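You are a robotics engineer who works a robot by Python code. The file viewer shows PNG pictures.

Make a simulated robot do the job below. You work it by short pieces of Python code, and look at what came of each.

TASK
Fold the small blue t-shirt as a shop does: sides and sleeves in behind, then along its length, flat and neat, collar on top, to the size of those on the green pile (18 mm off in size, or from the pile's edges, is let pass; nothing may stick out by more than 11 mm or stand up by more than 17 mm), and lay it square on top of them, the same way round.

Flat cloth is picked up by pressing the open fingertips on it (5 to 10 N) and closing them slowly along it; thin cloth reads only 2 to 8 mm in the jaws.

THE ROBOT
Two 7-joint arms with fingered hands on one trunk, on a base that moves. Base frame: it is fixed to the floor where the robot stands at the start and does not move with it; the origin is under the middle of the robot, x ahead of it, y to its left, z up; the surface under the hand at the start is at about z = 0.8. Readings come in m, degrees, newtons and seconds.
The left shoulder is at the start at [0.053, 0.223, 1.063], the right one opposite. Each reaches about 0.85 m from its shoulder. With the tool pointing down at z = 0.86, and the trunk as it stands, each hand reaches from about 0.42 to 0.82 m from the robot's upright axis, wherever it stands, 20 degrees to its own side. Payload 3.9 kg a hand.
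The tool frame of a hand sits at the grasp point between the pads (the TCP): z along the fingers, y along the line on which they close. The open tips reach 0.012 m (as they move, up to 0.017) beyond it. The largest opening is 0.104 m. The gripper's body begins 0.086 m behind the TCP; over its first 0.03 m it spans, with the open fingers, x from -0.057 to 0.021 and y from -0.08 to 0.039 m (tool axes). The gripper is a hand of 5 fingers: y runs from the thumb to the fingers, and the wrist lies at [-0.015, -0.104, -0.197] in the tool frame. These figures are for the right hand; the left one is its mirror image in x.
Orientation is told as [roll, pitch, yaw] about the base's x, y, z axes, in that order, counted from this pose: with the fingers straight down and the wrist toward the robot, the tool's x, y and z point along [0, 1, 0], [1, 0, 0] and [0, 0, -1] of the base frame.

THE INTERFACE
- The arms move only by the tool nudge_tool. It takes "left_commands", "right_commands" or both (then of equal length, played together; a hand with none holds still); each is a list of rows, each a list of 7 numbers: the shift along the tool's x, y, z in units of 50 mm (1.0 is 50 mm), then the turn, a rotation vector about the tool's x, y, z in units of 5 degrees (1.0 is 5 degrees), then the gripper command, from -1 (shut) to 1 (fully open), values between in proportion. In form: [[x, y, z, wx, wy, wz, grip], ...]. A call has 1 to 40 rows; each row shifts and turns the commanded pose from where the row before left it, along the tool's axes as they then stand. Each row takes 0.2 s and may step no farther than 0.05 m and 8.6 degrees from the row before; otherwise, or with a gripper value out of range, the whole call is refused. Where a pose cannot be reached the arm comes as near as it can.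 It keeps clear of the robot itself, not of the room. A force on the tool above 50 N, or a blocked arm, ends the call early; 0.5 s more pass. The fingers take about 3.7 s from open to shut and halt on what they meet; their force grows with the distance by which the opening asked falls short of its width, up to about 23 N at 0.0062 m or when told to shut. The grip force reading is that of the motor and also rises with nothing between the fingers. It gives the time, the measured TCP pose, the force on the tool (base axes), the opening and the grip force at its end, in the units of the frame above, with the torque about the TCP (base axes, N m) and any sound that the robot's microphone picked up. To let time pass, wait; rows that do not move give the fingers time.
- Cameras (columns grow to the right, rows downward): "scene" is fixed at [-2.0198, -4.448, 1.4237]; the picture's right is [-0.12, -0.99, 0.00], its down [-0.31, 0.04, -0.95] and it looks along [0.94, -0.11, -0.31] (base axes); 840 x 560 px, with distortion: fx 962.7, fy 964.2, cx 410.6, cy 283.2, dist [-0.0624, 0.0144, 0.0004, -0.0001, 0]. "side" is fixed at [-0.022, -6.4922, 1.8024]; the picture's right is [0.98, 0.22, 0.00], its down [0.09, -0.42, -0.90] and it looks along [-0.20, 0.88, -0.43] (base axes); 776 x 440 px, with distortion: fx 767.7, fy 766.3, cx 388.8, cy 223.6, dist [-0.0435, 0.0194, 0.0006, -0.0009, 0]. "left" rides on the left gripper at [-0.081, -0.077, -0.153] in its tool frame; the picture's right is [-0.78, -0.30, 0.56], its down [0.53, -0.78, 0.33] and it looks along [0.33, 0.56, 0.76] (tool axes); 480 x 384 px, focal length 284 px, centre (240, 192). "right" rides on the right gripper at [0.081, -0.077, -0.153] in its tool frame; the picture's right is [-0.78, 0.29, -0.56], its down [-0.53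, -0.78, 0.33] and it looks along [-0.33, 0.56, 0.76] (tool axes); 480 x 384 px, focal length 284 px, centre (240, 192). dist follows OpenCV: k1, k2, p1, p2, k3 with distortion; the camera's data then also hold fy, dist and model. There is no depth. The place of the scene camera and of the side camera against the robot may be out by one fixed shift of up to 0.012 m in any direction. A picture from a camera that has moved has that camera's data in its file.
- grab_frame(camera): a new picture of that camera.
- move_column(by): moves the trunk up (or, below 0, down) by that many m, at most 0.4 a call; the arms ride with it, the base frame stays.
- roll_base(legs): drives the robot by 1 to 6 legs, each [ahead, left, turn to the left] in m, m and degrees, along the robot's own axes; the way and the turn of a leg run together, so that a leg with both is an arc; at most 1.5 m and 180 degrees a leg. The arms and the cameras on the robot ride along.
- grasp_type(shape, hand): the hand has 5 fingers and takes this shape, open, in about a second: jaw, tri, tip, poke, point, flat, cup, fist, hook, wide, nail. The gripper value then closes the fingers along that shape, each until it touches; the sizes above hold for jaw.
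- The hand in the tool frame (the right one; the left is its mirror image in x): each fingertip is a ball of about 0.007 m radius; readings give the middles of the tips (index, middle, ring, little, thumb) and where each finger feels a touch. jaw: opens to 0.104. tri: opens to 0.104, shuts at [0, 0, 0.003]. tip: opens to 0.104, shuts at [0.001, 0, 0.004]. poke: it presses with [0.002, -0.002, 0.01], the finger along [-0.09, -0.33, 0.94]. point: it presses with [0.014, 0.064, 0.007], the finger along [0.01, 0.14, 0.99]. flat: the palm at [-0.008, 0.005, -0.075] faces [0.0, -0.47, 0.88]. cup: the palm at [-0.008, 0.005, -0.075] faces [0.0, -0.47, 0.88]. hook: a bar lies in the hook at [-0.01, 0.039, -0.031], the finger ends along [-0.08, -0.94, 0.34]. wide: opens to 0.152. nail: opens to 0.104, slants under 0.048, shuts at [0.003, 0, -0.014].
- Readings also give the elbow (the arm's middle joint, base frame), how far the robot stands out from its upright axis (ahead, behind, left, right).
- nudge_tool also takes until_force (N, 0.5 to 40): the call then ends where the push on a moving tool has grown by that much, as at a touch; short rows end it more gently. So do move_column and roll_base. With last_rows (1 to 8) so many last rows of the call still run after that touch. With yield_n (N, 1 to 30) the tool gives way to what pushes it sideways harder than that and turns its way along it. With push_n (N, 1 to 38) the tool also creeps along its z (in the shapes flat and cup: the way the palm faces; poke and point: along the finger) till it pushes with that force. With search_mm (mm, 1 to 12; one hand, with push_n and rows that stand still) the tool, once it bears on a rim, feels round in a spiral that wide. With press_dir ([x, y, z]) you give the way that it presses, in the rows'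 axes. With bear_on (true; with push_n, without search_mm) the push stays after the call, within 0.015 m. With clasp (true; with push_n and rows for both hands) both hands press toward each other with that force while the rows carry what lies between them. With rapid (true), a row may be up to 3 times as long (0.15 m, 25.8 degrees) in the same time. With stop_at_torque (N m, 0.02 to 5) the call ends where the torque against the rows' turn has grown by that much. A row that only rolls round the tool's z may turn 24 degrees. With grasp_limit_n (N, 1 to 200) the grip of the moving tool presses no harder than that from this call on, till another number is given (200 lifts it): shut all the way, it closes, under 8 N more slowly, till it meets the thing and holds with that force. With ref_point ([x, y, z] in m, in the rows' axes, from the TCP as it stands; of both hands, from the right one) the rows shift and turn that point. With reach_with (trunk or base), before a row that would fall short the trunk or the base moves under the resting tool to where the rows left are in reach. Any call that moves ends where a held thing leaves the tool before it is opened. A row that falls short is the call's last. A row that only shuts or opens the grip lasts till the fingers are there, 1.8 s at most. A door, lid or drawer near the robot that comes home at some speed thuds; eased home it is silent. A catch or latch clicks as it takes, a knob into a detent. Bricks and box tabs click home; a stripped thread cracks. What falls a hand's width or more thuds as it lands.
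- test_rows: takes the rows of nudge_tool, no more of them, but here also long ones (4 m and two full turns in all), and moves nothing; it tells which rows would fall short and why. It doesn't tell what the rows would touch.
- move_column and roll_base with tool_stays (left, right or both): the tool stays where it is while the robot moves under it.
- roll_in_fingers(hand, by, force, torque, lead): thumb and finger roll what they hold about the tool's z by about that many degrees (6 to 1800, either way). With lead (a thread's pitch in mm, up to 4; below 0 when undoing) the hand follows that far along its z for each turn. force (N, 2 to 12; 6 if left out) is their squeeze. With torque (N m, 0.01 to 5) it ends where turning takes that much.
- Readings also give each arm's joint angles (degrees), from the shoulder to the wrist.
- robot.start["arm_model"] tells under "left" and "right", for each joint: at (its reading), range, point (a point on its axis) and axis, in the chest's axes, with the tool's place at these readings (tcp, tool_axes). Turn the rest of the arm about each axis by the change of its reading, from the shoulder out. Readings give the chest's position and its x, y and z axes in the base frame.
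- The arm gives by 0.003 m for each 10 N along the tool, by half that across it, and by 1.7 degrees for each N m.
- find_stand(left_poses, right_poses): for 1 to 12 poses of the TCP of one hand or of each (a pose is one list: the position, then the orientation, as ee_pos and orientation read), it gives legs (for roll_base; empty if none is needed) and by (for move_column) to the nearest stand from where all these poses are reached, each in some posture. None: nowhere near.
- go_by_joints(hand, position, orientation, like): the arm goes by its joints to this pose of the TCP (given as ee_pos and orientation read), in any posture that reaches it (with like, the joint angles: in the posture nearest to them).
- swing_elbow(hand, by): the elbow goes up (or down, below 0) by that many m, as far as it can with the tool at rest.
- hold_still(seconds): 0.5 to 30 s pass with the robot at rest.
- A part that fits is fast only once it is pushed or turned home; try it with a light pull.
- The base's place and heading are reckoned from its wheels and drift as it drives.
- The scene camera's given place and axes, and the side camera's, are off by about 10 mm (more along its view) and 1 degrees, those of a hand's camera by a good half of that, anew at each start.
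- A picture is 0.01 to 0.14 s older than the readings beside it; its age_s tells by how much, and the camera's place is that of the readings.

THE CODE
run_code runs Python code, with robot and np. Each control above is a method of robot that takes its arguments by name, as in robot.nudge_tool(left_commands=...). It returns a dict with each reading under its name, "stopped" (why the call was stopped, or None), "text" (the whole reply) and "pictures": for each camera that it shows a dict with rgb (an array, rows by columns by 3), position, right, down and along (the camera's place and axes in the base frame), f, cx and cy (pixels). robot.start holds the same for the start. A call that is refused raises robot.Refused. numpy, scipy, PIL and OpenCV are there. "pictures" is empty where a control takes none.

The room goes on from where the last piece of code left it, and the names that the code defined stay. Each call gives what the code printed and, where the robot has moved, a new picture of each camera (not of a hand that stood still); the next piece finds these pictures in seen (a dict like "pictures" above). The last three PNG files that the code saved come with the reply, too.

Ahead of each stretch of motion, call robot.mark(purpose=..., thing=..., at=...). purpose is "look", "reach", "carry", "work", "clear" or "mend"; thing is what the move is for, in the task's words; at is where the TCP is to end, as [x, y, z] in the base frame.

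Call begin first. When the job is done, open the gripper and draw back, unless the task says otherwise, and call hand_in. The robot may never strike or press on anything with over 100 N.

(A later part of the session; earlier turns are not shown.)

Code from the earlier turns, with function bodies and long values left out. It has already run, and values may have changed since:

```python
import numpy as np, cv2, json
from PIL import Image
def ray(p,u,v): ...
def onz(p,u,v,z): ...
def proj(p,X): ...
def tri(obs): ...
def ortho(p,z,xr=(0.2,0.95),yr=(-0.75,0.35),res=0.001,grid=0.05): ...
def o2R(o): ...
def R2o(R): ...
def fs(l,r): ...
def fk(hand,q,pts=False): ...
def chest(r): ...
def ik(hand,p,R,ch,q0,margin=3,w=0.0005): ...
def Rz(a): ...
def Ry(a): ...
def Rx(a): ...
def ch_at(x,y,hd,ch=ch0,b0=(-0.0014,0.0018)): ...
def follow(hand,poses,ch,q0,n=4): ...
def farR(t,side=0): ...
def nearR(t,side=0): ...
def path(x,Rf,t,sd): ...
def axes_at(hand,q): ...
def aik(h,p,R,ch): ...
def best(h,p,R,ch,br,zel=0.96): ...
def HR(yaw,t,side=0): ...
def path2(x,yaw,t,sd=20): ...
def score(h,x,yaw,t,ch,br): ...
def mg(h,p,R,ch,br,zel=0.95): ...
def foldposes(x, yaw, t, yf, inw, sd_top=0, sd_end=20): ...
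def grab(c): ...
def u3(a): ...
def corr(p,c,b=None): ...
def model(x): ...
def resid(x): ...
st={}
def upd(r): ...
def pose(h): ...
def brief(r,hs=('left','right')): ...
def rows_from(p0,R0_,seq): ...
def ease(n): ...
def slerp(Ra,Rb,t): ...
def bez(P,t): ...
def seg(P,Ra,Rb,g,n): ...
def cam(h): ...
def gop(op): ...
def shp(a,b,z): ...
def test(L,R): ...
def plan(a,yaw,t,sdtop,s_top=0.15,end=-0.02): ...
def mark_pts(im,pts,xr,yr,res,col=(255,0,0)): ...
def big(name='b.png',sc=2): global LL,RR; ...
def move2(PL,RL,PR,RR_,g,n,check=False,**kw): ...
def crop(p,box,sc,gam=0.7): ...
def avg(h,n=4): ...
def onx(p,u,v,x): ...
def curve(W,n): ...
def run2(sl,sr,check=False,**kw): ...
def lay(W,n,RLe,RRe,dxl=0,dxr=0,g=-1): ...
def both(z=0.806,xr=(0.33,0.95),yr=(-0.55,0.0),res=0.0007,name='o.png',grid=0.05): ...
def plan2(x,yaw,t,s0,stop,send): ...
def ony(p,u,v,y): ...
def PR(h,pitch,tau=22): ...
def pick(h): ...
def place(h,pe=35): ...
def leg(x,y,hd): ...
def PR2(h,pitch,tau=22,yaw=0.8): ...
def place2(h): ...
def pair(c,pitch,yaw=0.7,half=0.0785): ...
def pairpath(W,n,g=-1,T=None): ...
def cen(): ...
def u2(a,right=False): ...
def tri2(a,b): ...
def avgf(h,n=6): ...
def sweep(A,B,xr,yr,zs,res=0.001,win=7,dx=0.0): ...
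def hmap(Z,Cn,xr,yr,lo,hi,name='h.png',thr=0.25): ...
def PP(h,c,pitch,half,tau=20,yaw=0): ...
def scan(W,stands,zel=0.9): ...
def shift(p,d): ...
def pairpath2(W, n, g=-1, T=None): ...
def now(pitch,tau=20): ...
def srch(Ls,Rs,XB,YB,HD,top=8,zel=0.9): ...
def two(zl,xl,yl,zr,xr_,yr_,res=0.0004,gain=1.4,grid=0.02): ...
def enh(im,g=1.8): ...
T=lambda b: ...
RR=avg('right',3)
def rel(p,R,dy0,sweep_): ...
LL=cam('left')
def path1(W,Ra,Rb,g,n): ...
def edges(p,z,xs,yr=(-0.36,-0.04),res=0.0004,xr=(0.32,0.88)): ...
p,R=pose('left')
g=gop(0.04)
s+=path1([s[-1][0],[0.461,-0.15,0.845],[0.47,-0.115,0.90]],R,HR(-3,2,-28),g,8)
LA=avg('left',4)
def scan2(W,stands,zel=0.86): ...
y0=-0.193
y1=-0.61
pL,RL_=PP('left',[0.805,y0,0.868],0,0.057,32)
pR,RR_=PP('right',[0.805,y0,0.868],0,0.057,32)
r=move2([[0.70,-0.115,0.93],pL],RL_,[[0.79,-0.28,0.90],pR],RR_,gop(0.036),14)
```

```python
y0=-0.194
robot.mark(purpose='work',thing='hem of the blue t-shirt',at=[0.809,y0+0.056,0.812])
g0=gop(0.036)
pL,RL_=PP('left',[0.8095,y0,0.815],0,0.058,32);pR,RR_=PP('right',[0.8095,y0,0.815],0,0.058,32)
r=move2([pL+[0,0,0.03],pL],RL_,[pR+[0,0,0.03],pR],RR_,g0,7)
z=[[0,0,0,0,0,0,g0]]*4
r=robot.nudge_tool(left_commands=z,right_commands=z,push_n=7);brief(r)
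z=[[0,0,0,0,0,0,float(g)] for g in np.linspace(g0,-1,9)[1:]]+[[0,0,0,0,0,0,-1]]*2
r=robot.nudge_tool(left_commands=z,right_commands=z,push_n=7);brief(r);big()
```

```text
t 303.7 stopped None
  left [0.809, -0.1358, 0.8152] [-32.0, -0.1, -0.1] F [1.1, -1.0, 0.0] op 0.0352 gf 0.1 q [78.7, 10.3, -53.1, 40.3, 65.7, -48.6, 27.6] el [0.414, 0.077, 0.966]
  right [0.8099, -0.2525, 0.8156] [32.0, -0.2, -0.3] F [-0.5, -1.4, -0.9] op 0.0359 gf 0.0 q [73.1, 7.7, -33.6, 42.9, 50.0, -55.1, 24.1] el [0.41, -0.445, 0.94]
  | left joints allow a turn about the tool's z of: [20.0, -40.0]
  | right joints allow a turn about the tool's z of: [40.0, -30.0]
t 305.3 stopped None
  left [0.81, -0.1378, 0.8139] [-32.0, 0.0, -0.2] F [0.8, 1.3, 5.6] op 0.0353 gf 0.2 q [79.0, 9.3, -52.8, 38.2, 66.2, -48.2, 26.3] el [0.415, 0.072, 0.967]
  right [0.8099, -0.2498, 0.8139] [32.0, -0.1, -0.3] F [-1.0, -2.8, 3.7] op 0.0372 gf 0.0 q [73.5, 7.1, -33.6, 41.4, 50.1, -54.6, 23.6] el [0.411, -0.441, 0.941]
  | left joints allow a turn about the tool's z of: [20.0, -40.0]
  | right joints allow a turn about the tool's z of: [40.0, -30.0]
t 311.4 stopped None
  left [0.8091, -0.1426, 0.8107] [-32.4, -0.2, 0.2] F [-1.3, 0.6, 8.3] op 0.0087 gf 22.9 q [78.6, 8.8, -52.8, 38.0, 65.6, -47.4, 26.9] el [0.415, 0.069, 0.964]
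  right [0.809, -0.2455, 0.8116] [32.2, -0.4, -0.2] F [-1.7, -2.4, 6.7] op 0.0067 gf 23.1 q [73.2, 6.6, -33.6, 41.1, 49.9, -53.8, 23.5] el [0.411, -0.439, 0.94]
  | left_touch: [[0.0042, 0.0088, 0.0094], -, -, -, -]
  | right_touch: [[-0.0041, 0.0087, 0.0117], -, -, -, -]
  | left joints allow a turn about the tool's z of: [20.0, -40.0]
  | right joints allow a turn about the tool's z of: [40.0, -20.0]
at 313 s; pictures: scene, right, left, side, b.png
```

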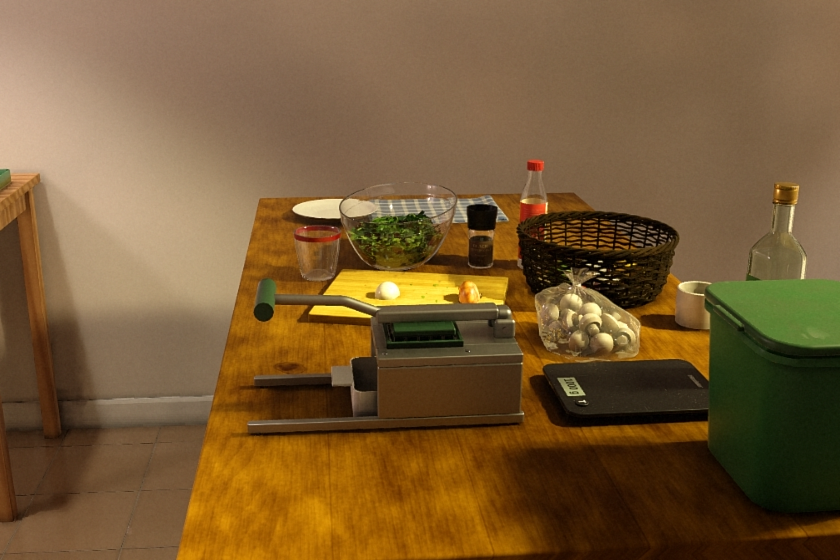

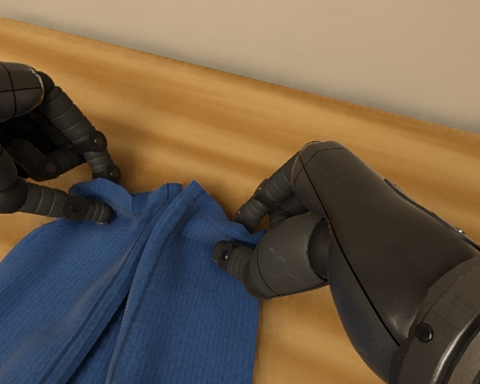

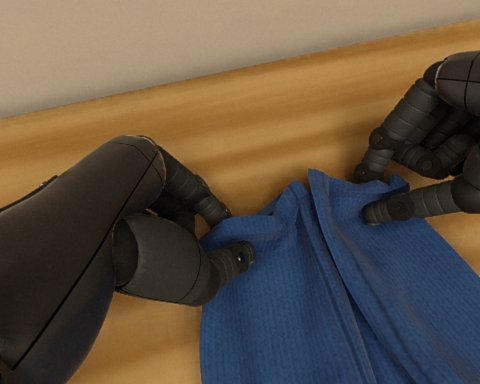

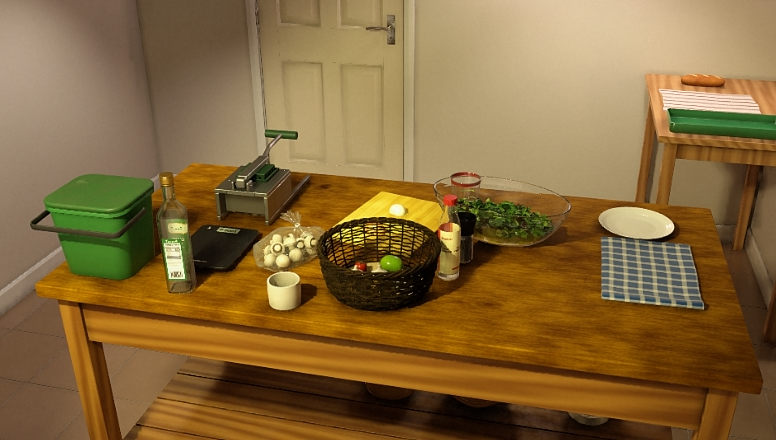

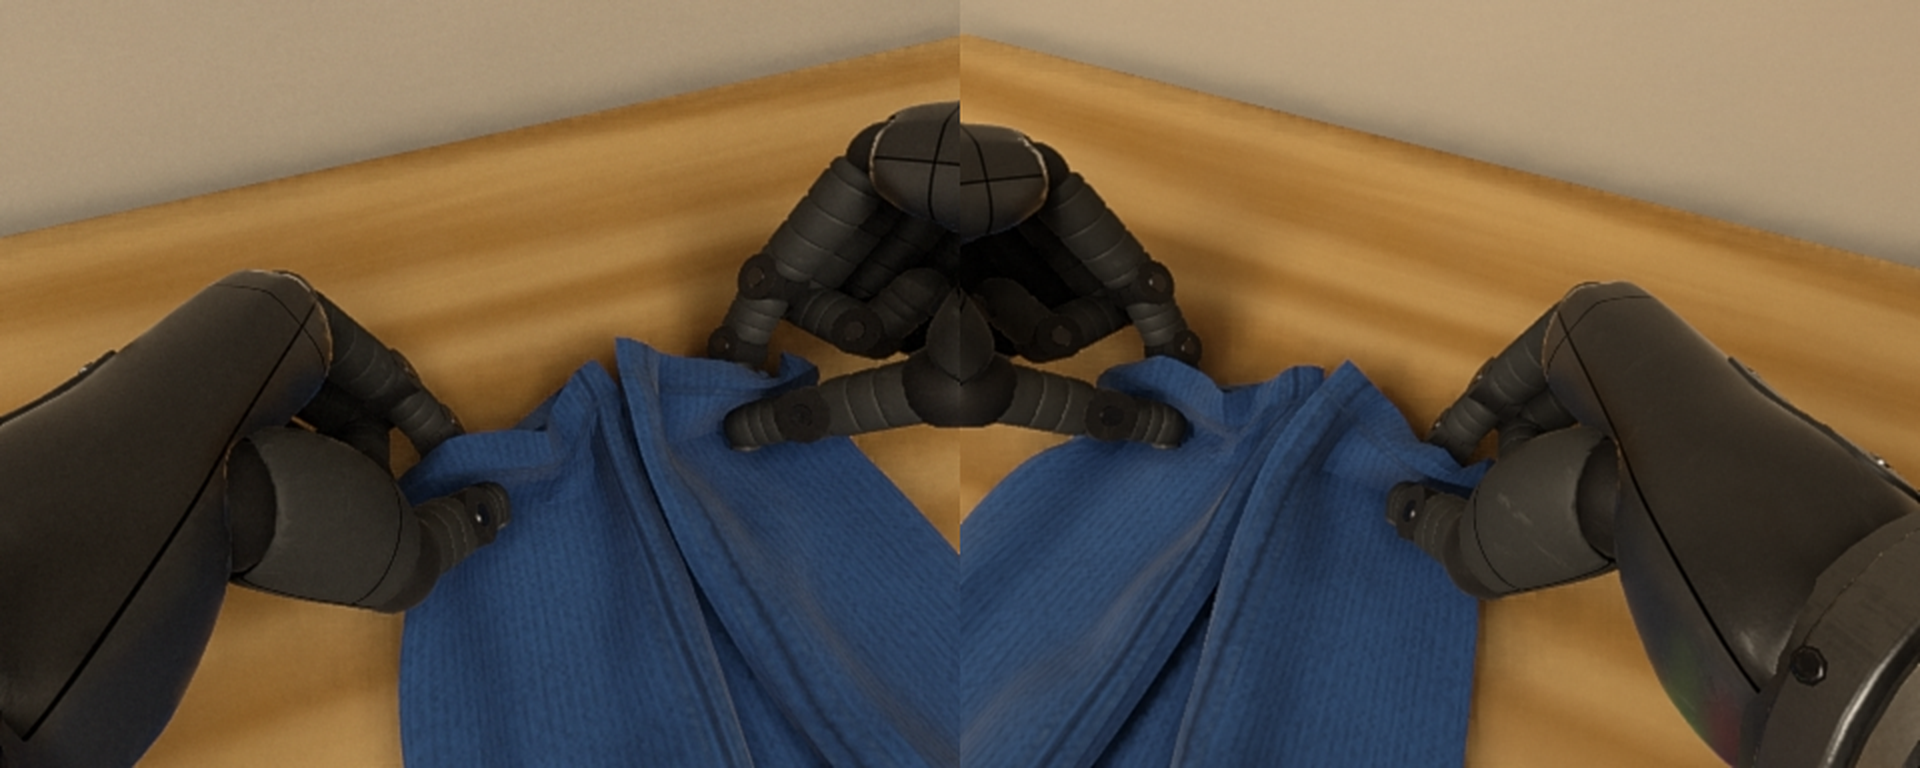

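```python
robot.mark(purpose='work',thing='fold the blue t-shirt along its length',at=[0.36,y0+0.058,0.84])
w0=now(0,32);w0[6]=0;print(np.round(w0,4))
sl,sr=pairpath2([w0,[0.805,y0,0.84,2,0.057,32,0],[0.78,y0,0.91,10,0.058,32,0]],10)
r=run2(sl,sr);big()
```

```text
[ 0.8091 -0.194   0.8112  0.      0.0515 32.      0.    ]
t 315.8 stopped None
  left [0.7801, -0.1368, 0.9032] [-31.8, -9.6, -0.2] F [0.6, -1.5, -1.5] op 0.007 gf 10.3 q [77.4, 20.4, -52.4, 67.6, 54.6, -52.5, 44.0] el [0.4, 0.134, 0.963]
  right [0.7801, -0.2525, 0.9037] [31.8, -9.8, 0.2] F [-0.8, -0.4, -1.9] op 0.0049 gf 10.1 q [69.1, 14.6, -32.6, 69.3, 43.6, -61.5, 35.2] el [0.395, -0.484, 0.922]
  | left joints allow a turn about the tool's z of: [60.0, -80.0]
  | right joints allow a turn about the tool's z of: [80.0, -60.0]
at 317 s; pictures: scene, right, left, side, b.png
```

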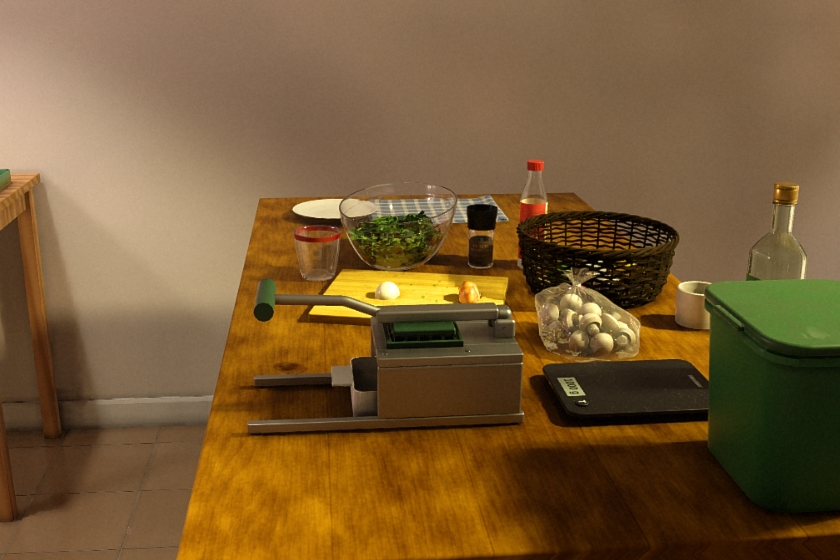

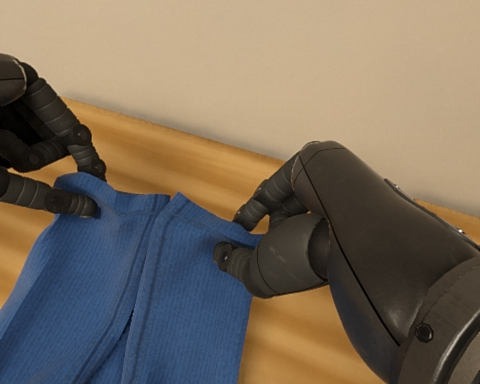

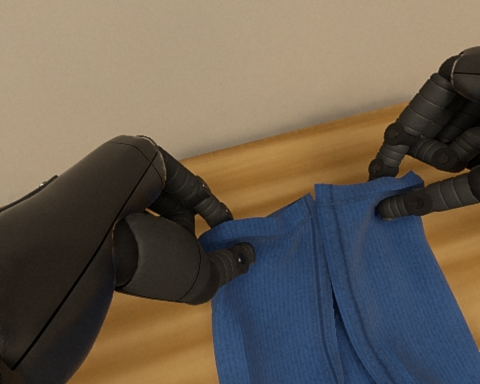

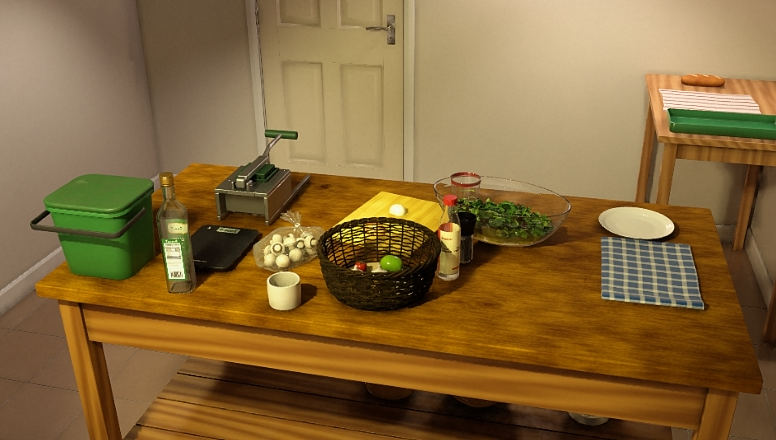

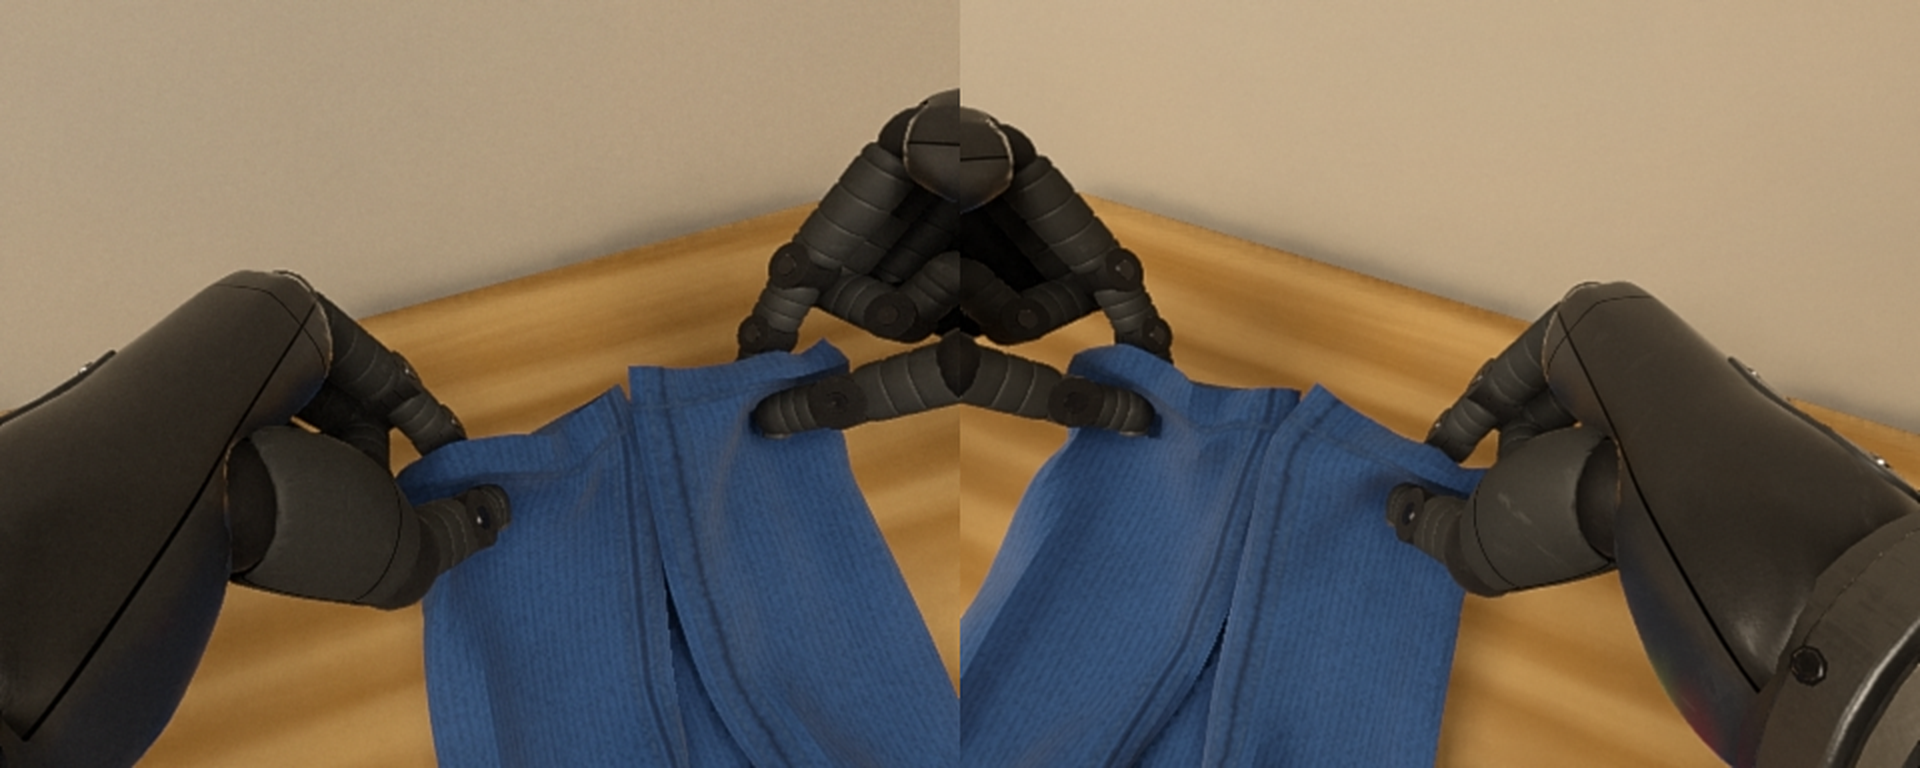

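```python
w0=now(10,32);w0[6]=0
sl,sr=pairpath2([w0,[0.745,y0,0.955,14,0.058,32,0],[0.695,y0,0.99,18,0.058,32,0]],8)
r=run2(sl,sr)
r=robot.roll_base(legs=[leg(-0.15,-0.194,0)]); brief(r); print(st['robot x, y, heading']);big()
```

```text
t 318.7 stopped None
  left [0.6947, -0.1358, 0.9907] [-32.0, -18.2, 0.3] F [0.0, -1.2, -1.6] op 0.007 gf 10.0 q [76.6, 31.0, -50.1, 98.2, 45.3, -62.1, 61.5] el [0.376, 0.19, 0.969]
  right [0.6953, -0.2514, 0.9902] [31.9, -18.0, -0.3] F [-0.5, -0.4, -2.2] op 0.0049 gf 10.4 q [65.7, 21.8, -31.2, 98.9, 38.5, -72.6, 49.0] el [0.377, -0.524, 0.912]
  | left joints allow a turn about the tool's z of: [130.0, -140.0]
  | right joints allow a turn about the tool's z of: [150.0, -130.0]
t 321.2 stopped None
  left [0.4951, -0.1419, 0.9897] [-31.9, -18.1, -0.1] F [0.2, -0.9, -1.7] op 0.007 gf 10.6 q [76.6, 31.0, -50.1, 98.0, 45.4, -62.1, 61.4] el [0.178, 0.185, 0.969]
  right [0.4947, -0.2573, 0.9891] [31.9, -17.9, -0.6] F [-0.5, 0.0, -2.0] op 0.0049 gf 9.9 q [65.7, 21.8, -31.2, 98.9, 38.6, -72.6, 48.9] el [0.174, -0.528, 0.912]
[-0.1475, -0.1948, 0.1]
at 321 s; pictures: scene, right, left, side, b.png
```

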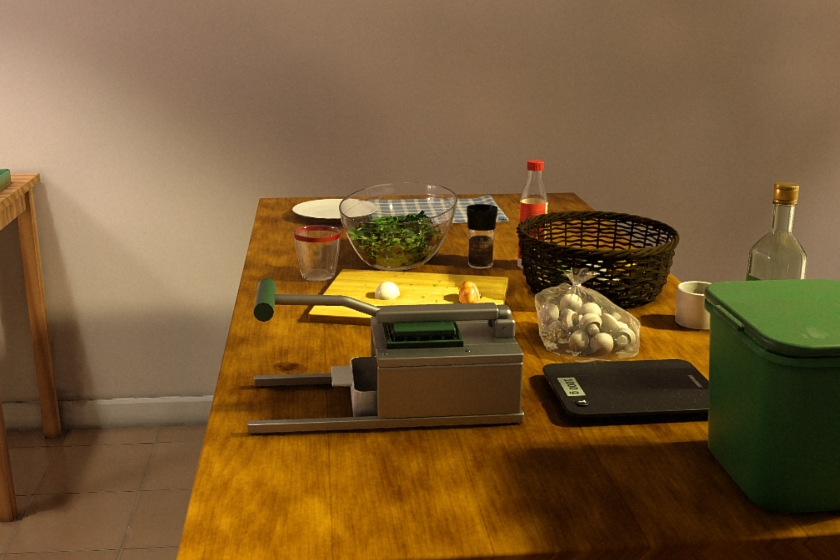

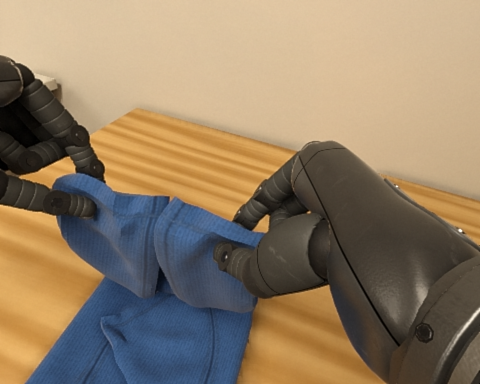

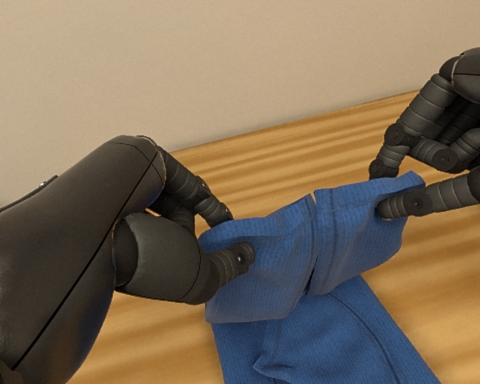

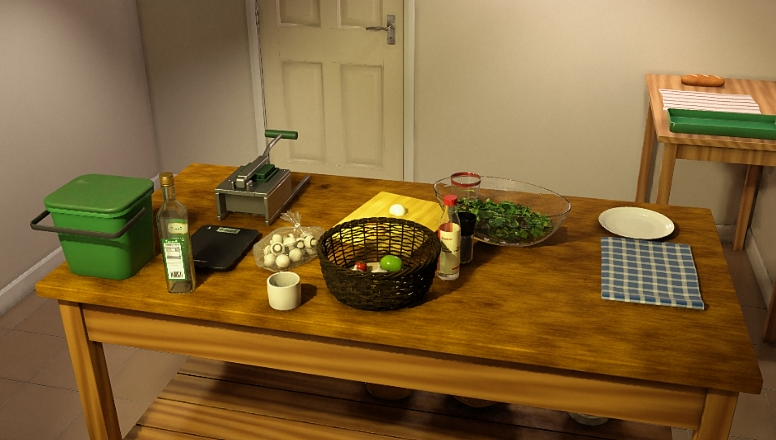

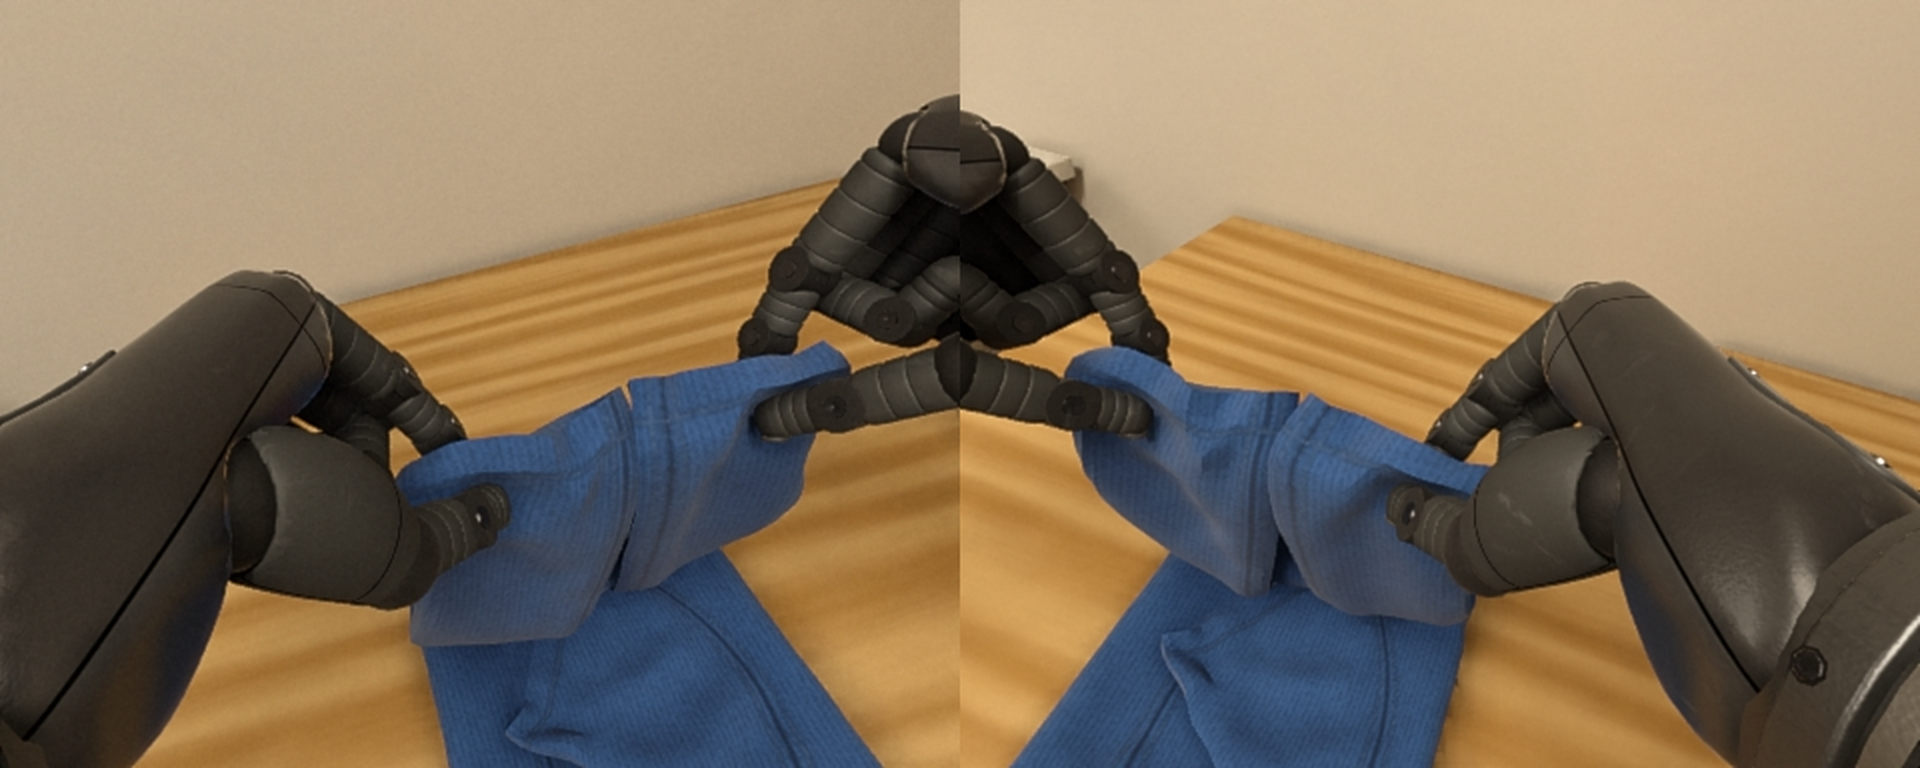

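```python
LA,RA=avg('left',3),avg('right',3)
print([[float(v) for v in e] for e in edges(LA,0.81,[0.5,0.53,0.56])],[[float(v) for v in e] for e in edges(RA,0.81,[0.5,0.53,0.56])])
w0=now(18,32);w0[6]=0
y0=-0.196
sl,sr=pairpath2([w0,[0.45,y0,0.955,18,0.058,32,0],[0.41,y0,0.905,17,0.058,32,0],[0.392,y0,0.868,15,0.058,32,0]],14)
r=run2(sl,sr)
if r:
    big(); two(0.81,(0.30,0.66),(-0.33,-0.06),0.81,(0.30,0.66),(-0.33,-0.06))
```

```text
[[0.5, -0.1032, -0.2912, 0.188], [0.53, -0.1024, -0.2916, 0.1892], [0.56, -0.104, -0.3436, 0.2396]] [[0.5, -0.096, -0.284, 0.188], [0.53, -0.0956, -0.2852, 0.1896], [0.56, -0.0492, -0.2828, 0.2336]]
t 324.5 stopped None
  left [0.3912, -0.1382, 0.8678] [-32.1, -15.0, 0.2] F [0.8, -1.0, -1.6] op 0.007 gf 9.9 q [56.2, 40.0, -52.3, 119.5, 30.1, -60.6, 74.4] el [0.106, 0.2281, 0.898]
  right [0.3918, -0.2536, 0.8682] [32.1, -15.2, 0.1] F [-0.5, -0.1, -1.9] op 0.0049 gf 9.9 q [42.0, 28.4, -32.3, 119.7, 29.3, -68.8, 56.2] el [0.082, -0.563, 0.829]
  | left joints allow a turn about the tool's z of: [40.0, -110.0]
  | right joints allow a turn about the tool's z of: [60.0, -220.0]
at 326 s; pictures: scene, right, left, side, b.png, o.png
```

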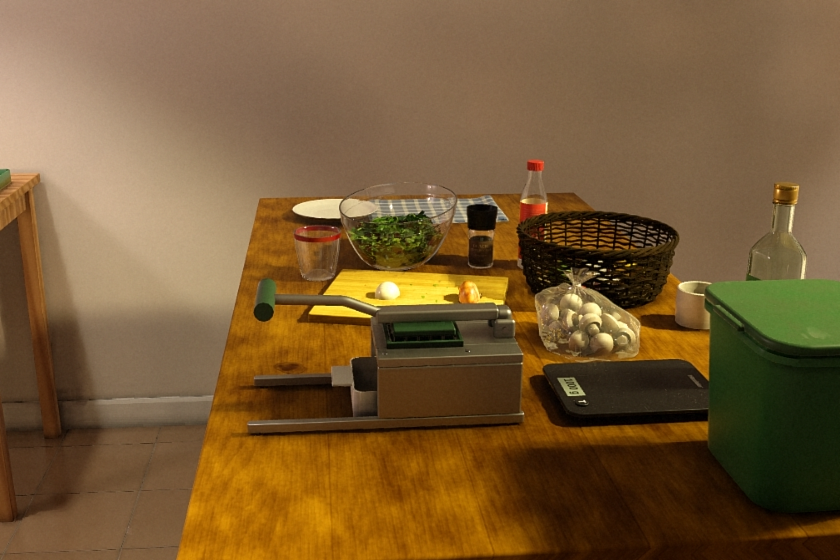

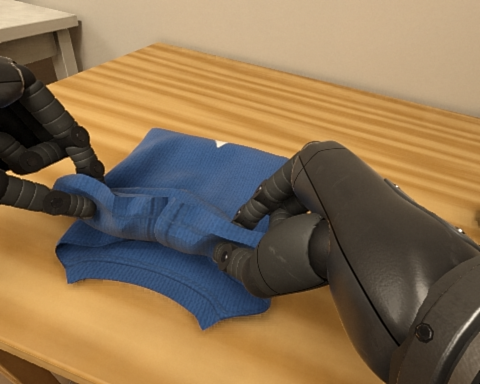

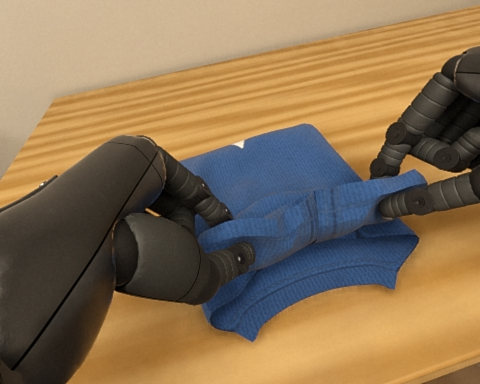

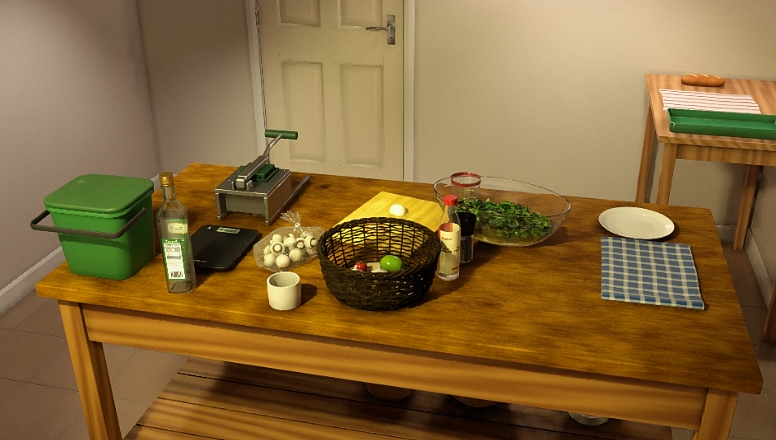

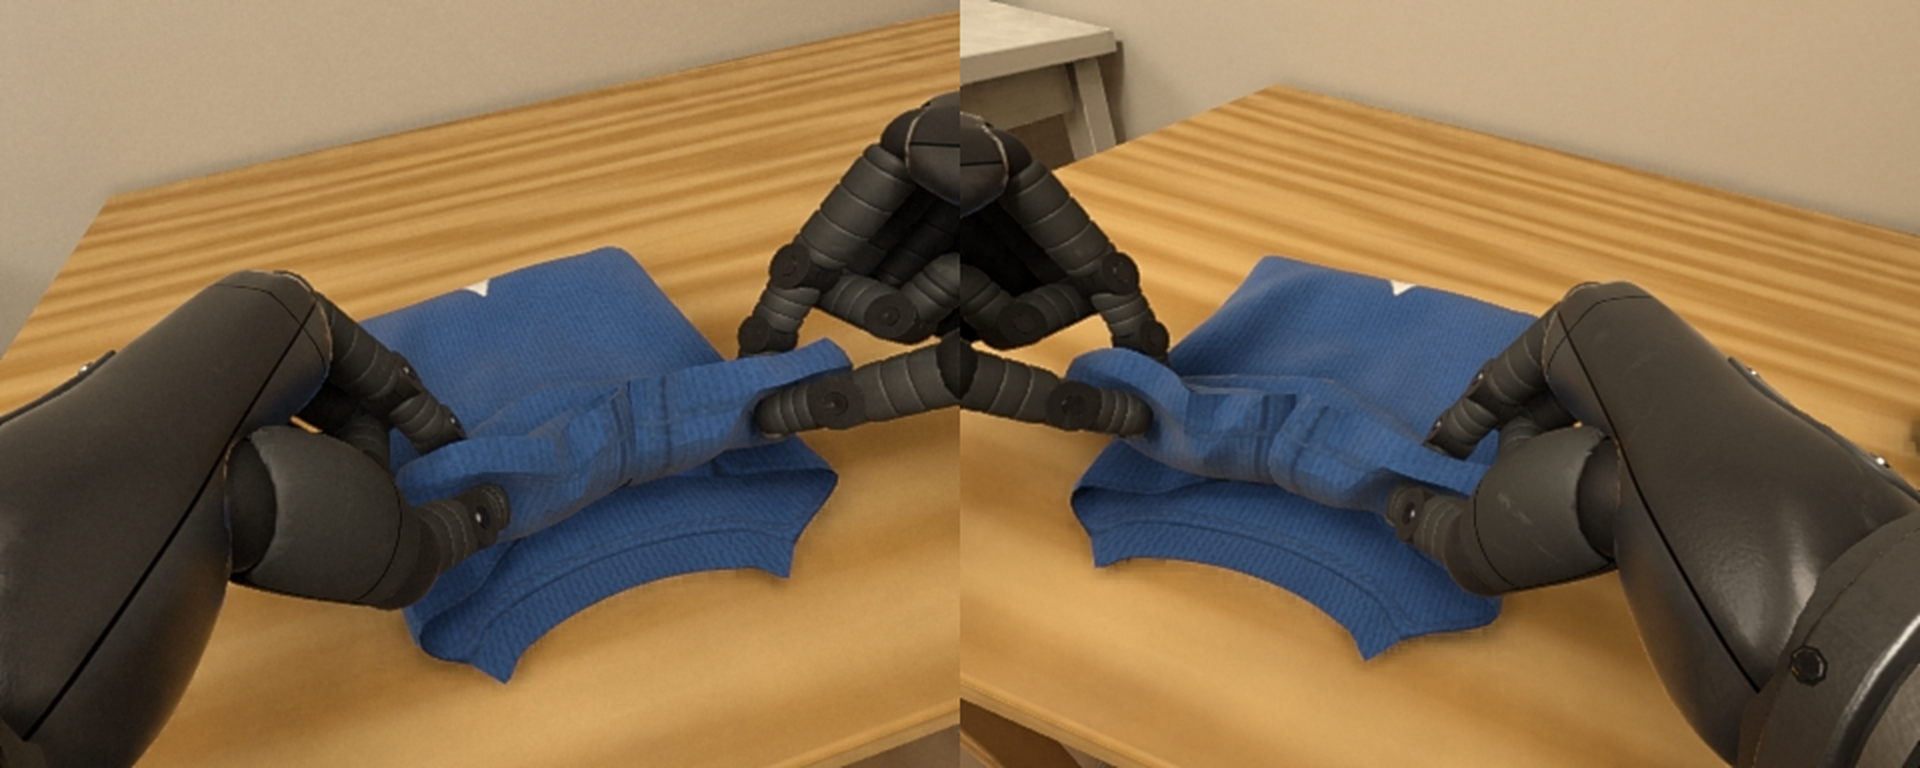

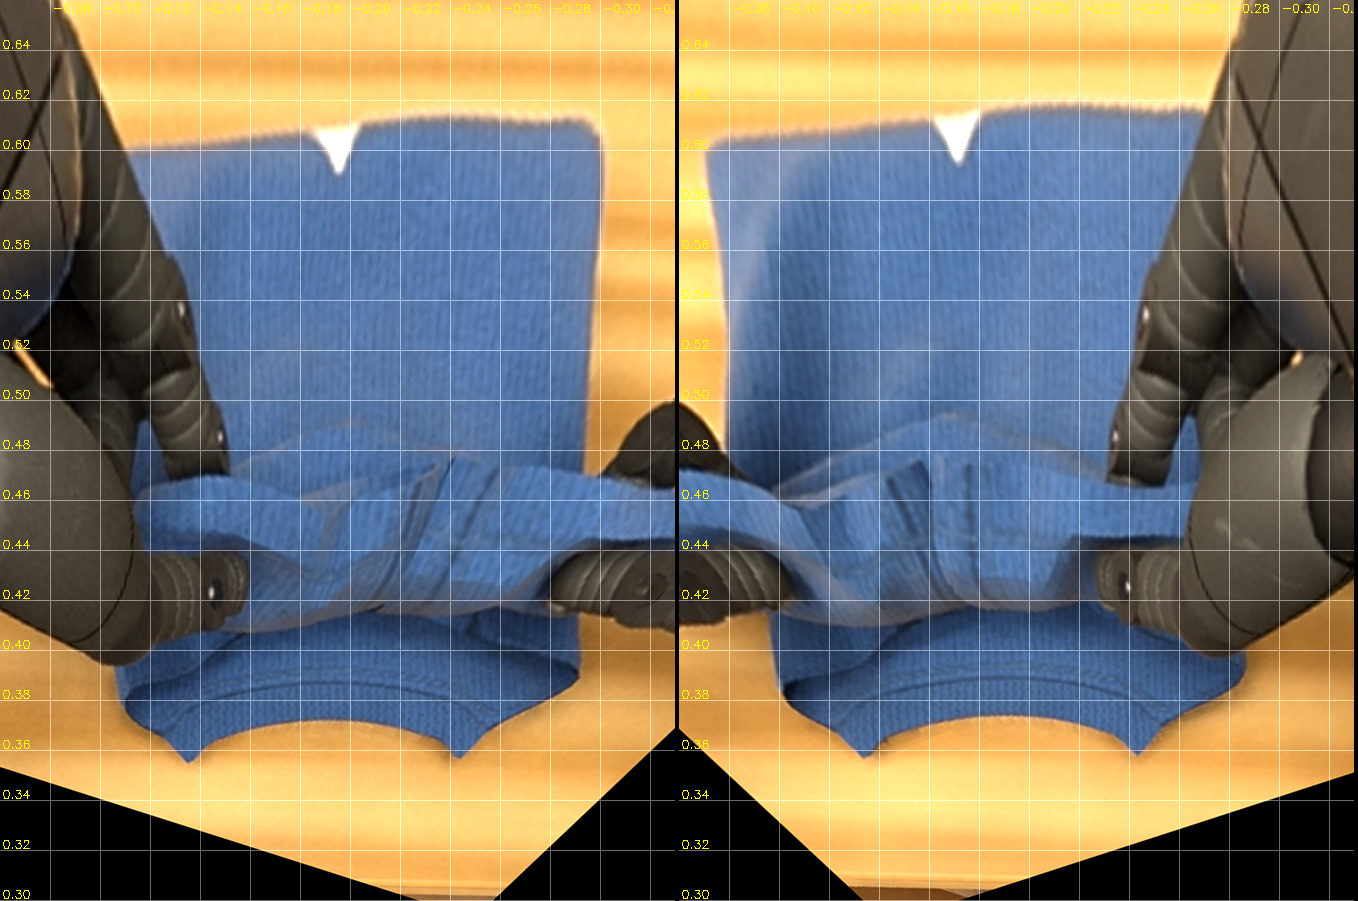

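```python
print('peakL',tri2((504,684),(1096,569)));print('peakR',tri2((789,578),(1367,661)))
print('radish tip',tri2((483,297),(1399,296)))
print('hem top centre',tri2((630,381),(1305,396)))
print('fold corners',onz(LL,*u2((612,247)),0.826).round(3),onz(RR,*u2((1268,256),True),0.822).round(3))
LA,RA=avg('left',6),avg('right',6)
xr=(0.44,0.63);yr=(-0.31,-0.08)
Z,Cn=sweep(LA,RA,xr,yr,np.arange(0.80,0.87,0.001),dx=0.002,win=5)
hmap(Z,Cn,xr,yr,0.80,0.86,thr=0.15)
```

```text
peakL (array([ 0.3555, -0.1347,  0.8101]), np.float64(0.0007))
peakR (array([ 0.3573, -0.2442,  0.8101]), np.float64(0.0007))
radish tip (array([ 0.5525, -0.1865,  0.8357]), np.float64(0.0016))
hem top centre (array([ 0.401 , -0.2004,  0.8861]), np.float64(0.0007))
fold corners [ 0.583 -0.282  0.826] [ 0.582 -0.084  0.822]
at 328 s; pictures: h.png
```

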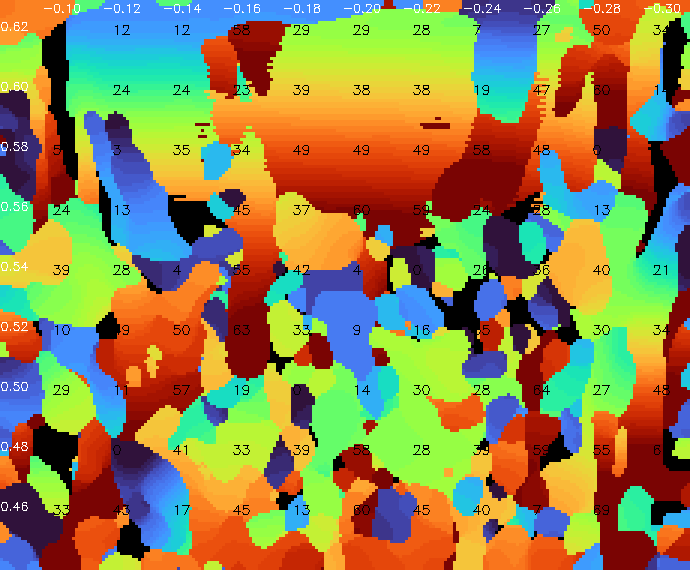

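```python
robot.mark(purpose='mend',thing='length fold of the blue t-shirt, 10 mm too far',at=[0.41,y0+0.058,0.865])
y0=-0.193
w0=now(15,32);w0[6]=0
Wu=[w0,[0.43,y0,0.935,15,0.058,32,0],[0.50,y0,0.995,12,0.058,32,0],[0.575,y0,1.012,8,0.058,32,0],[0.612,y0,0.998,8,0.058,32,0]]
Wd=[Wu[-1],[0.555,y0,0.985,18,0.058,32,0],[0.495,y0,0.955,28,0.058,32,0],[0.445,y0,0.905,36,0.058,32,0],[0.42,y0,0.862,42,0.058,32,0]]
a,b=pairpath2(Wu,16);c,d=pairpath2(Wd,18)
r=run2(a+c,b+d)
if r:
    big(); two(0.81,(0.30,0.68),(-0.33,-0.06),0.81,(0.30,0.68),(-0.33,-0.06))
```

```text
t 335.7 stopped None
  left [0.4198, -0.1346, 0.8625] [-31.9, -41.9, -0.1] F [0.1, -1.3, -1.8] op 0.007 gf 10.4 q [38.0, 35.9, -44.8, 116.5, -5.0, -37.0, 73.3] el [0.051, 0.211, 0.833]
  right [0.4193, -0.252, 0.8616] [32.2, -41.9, -0.2] F [-1.1, 0.8, -2.1] op 0.0029 gf 10.1 q [28.0, 25.3, -30.3, 116.7, 5.8, -37.2, 49.7] el [0.022, -0.547, 0.787]
  | left joints allow a turn about the tool's z of: [310.0, -110.0]
  | right joints allow a turn about the tool's z of: [50.0, -310.0]
at 336 s; pictures: scene, right, left, side, b.png, o.png
```

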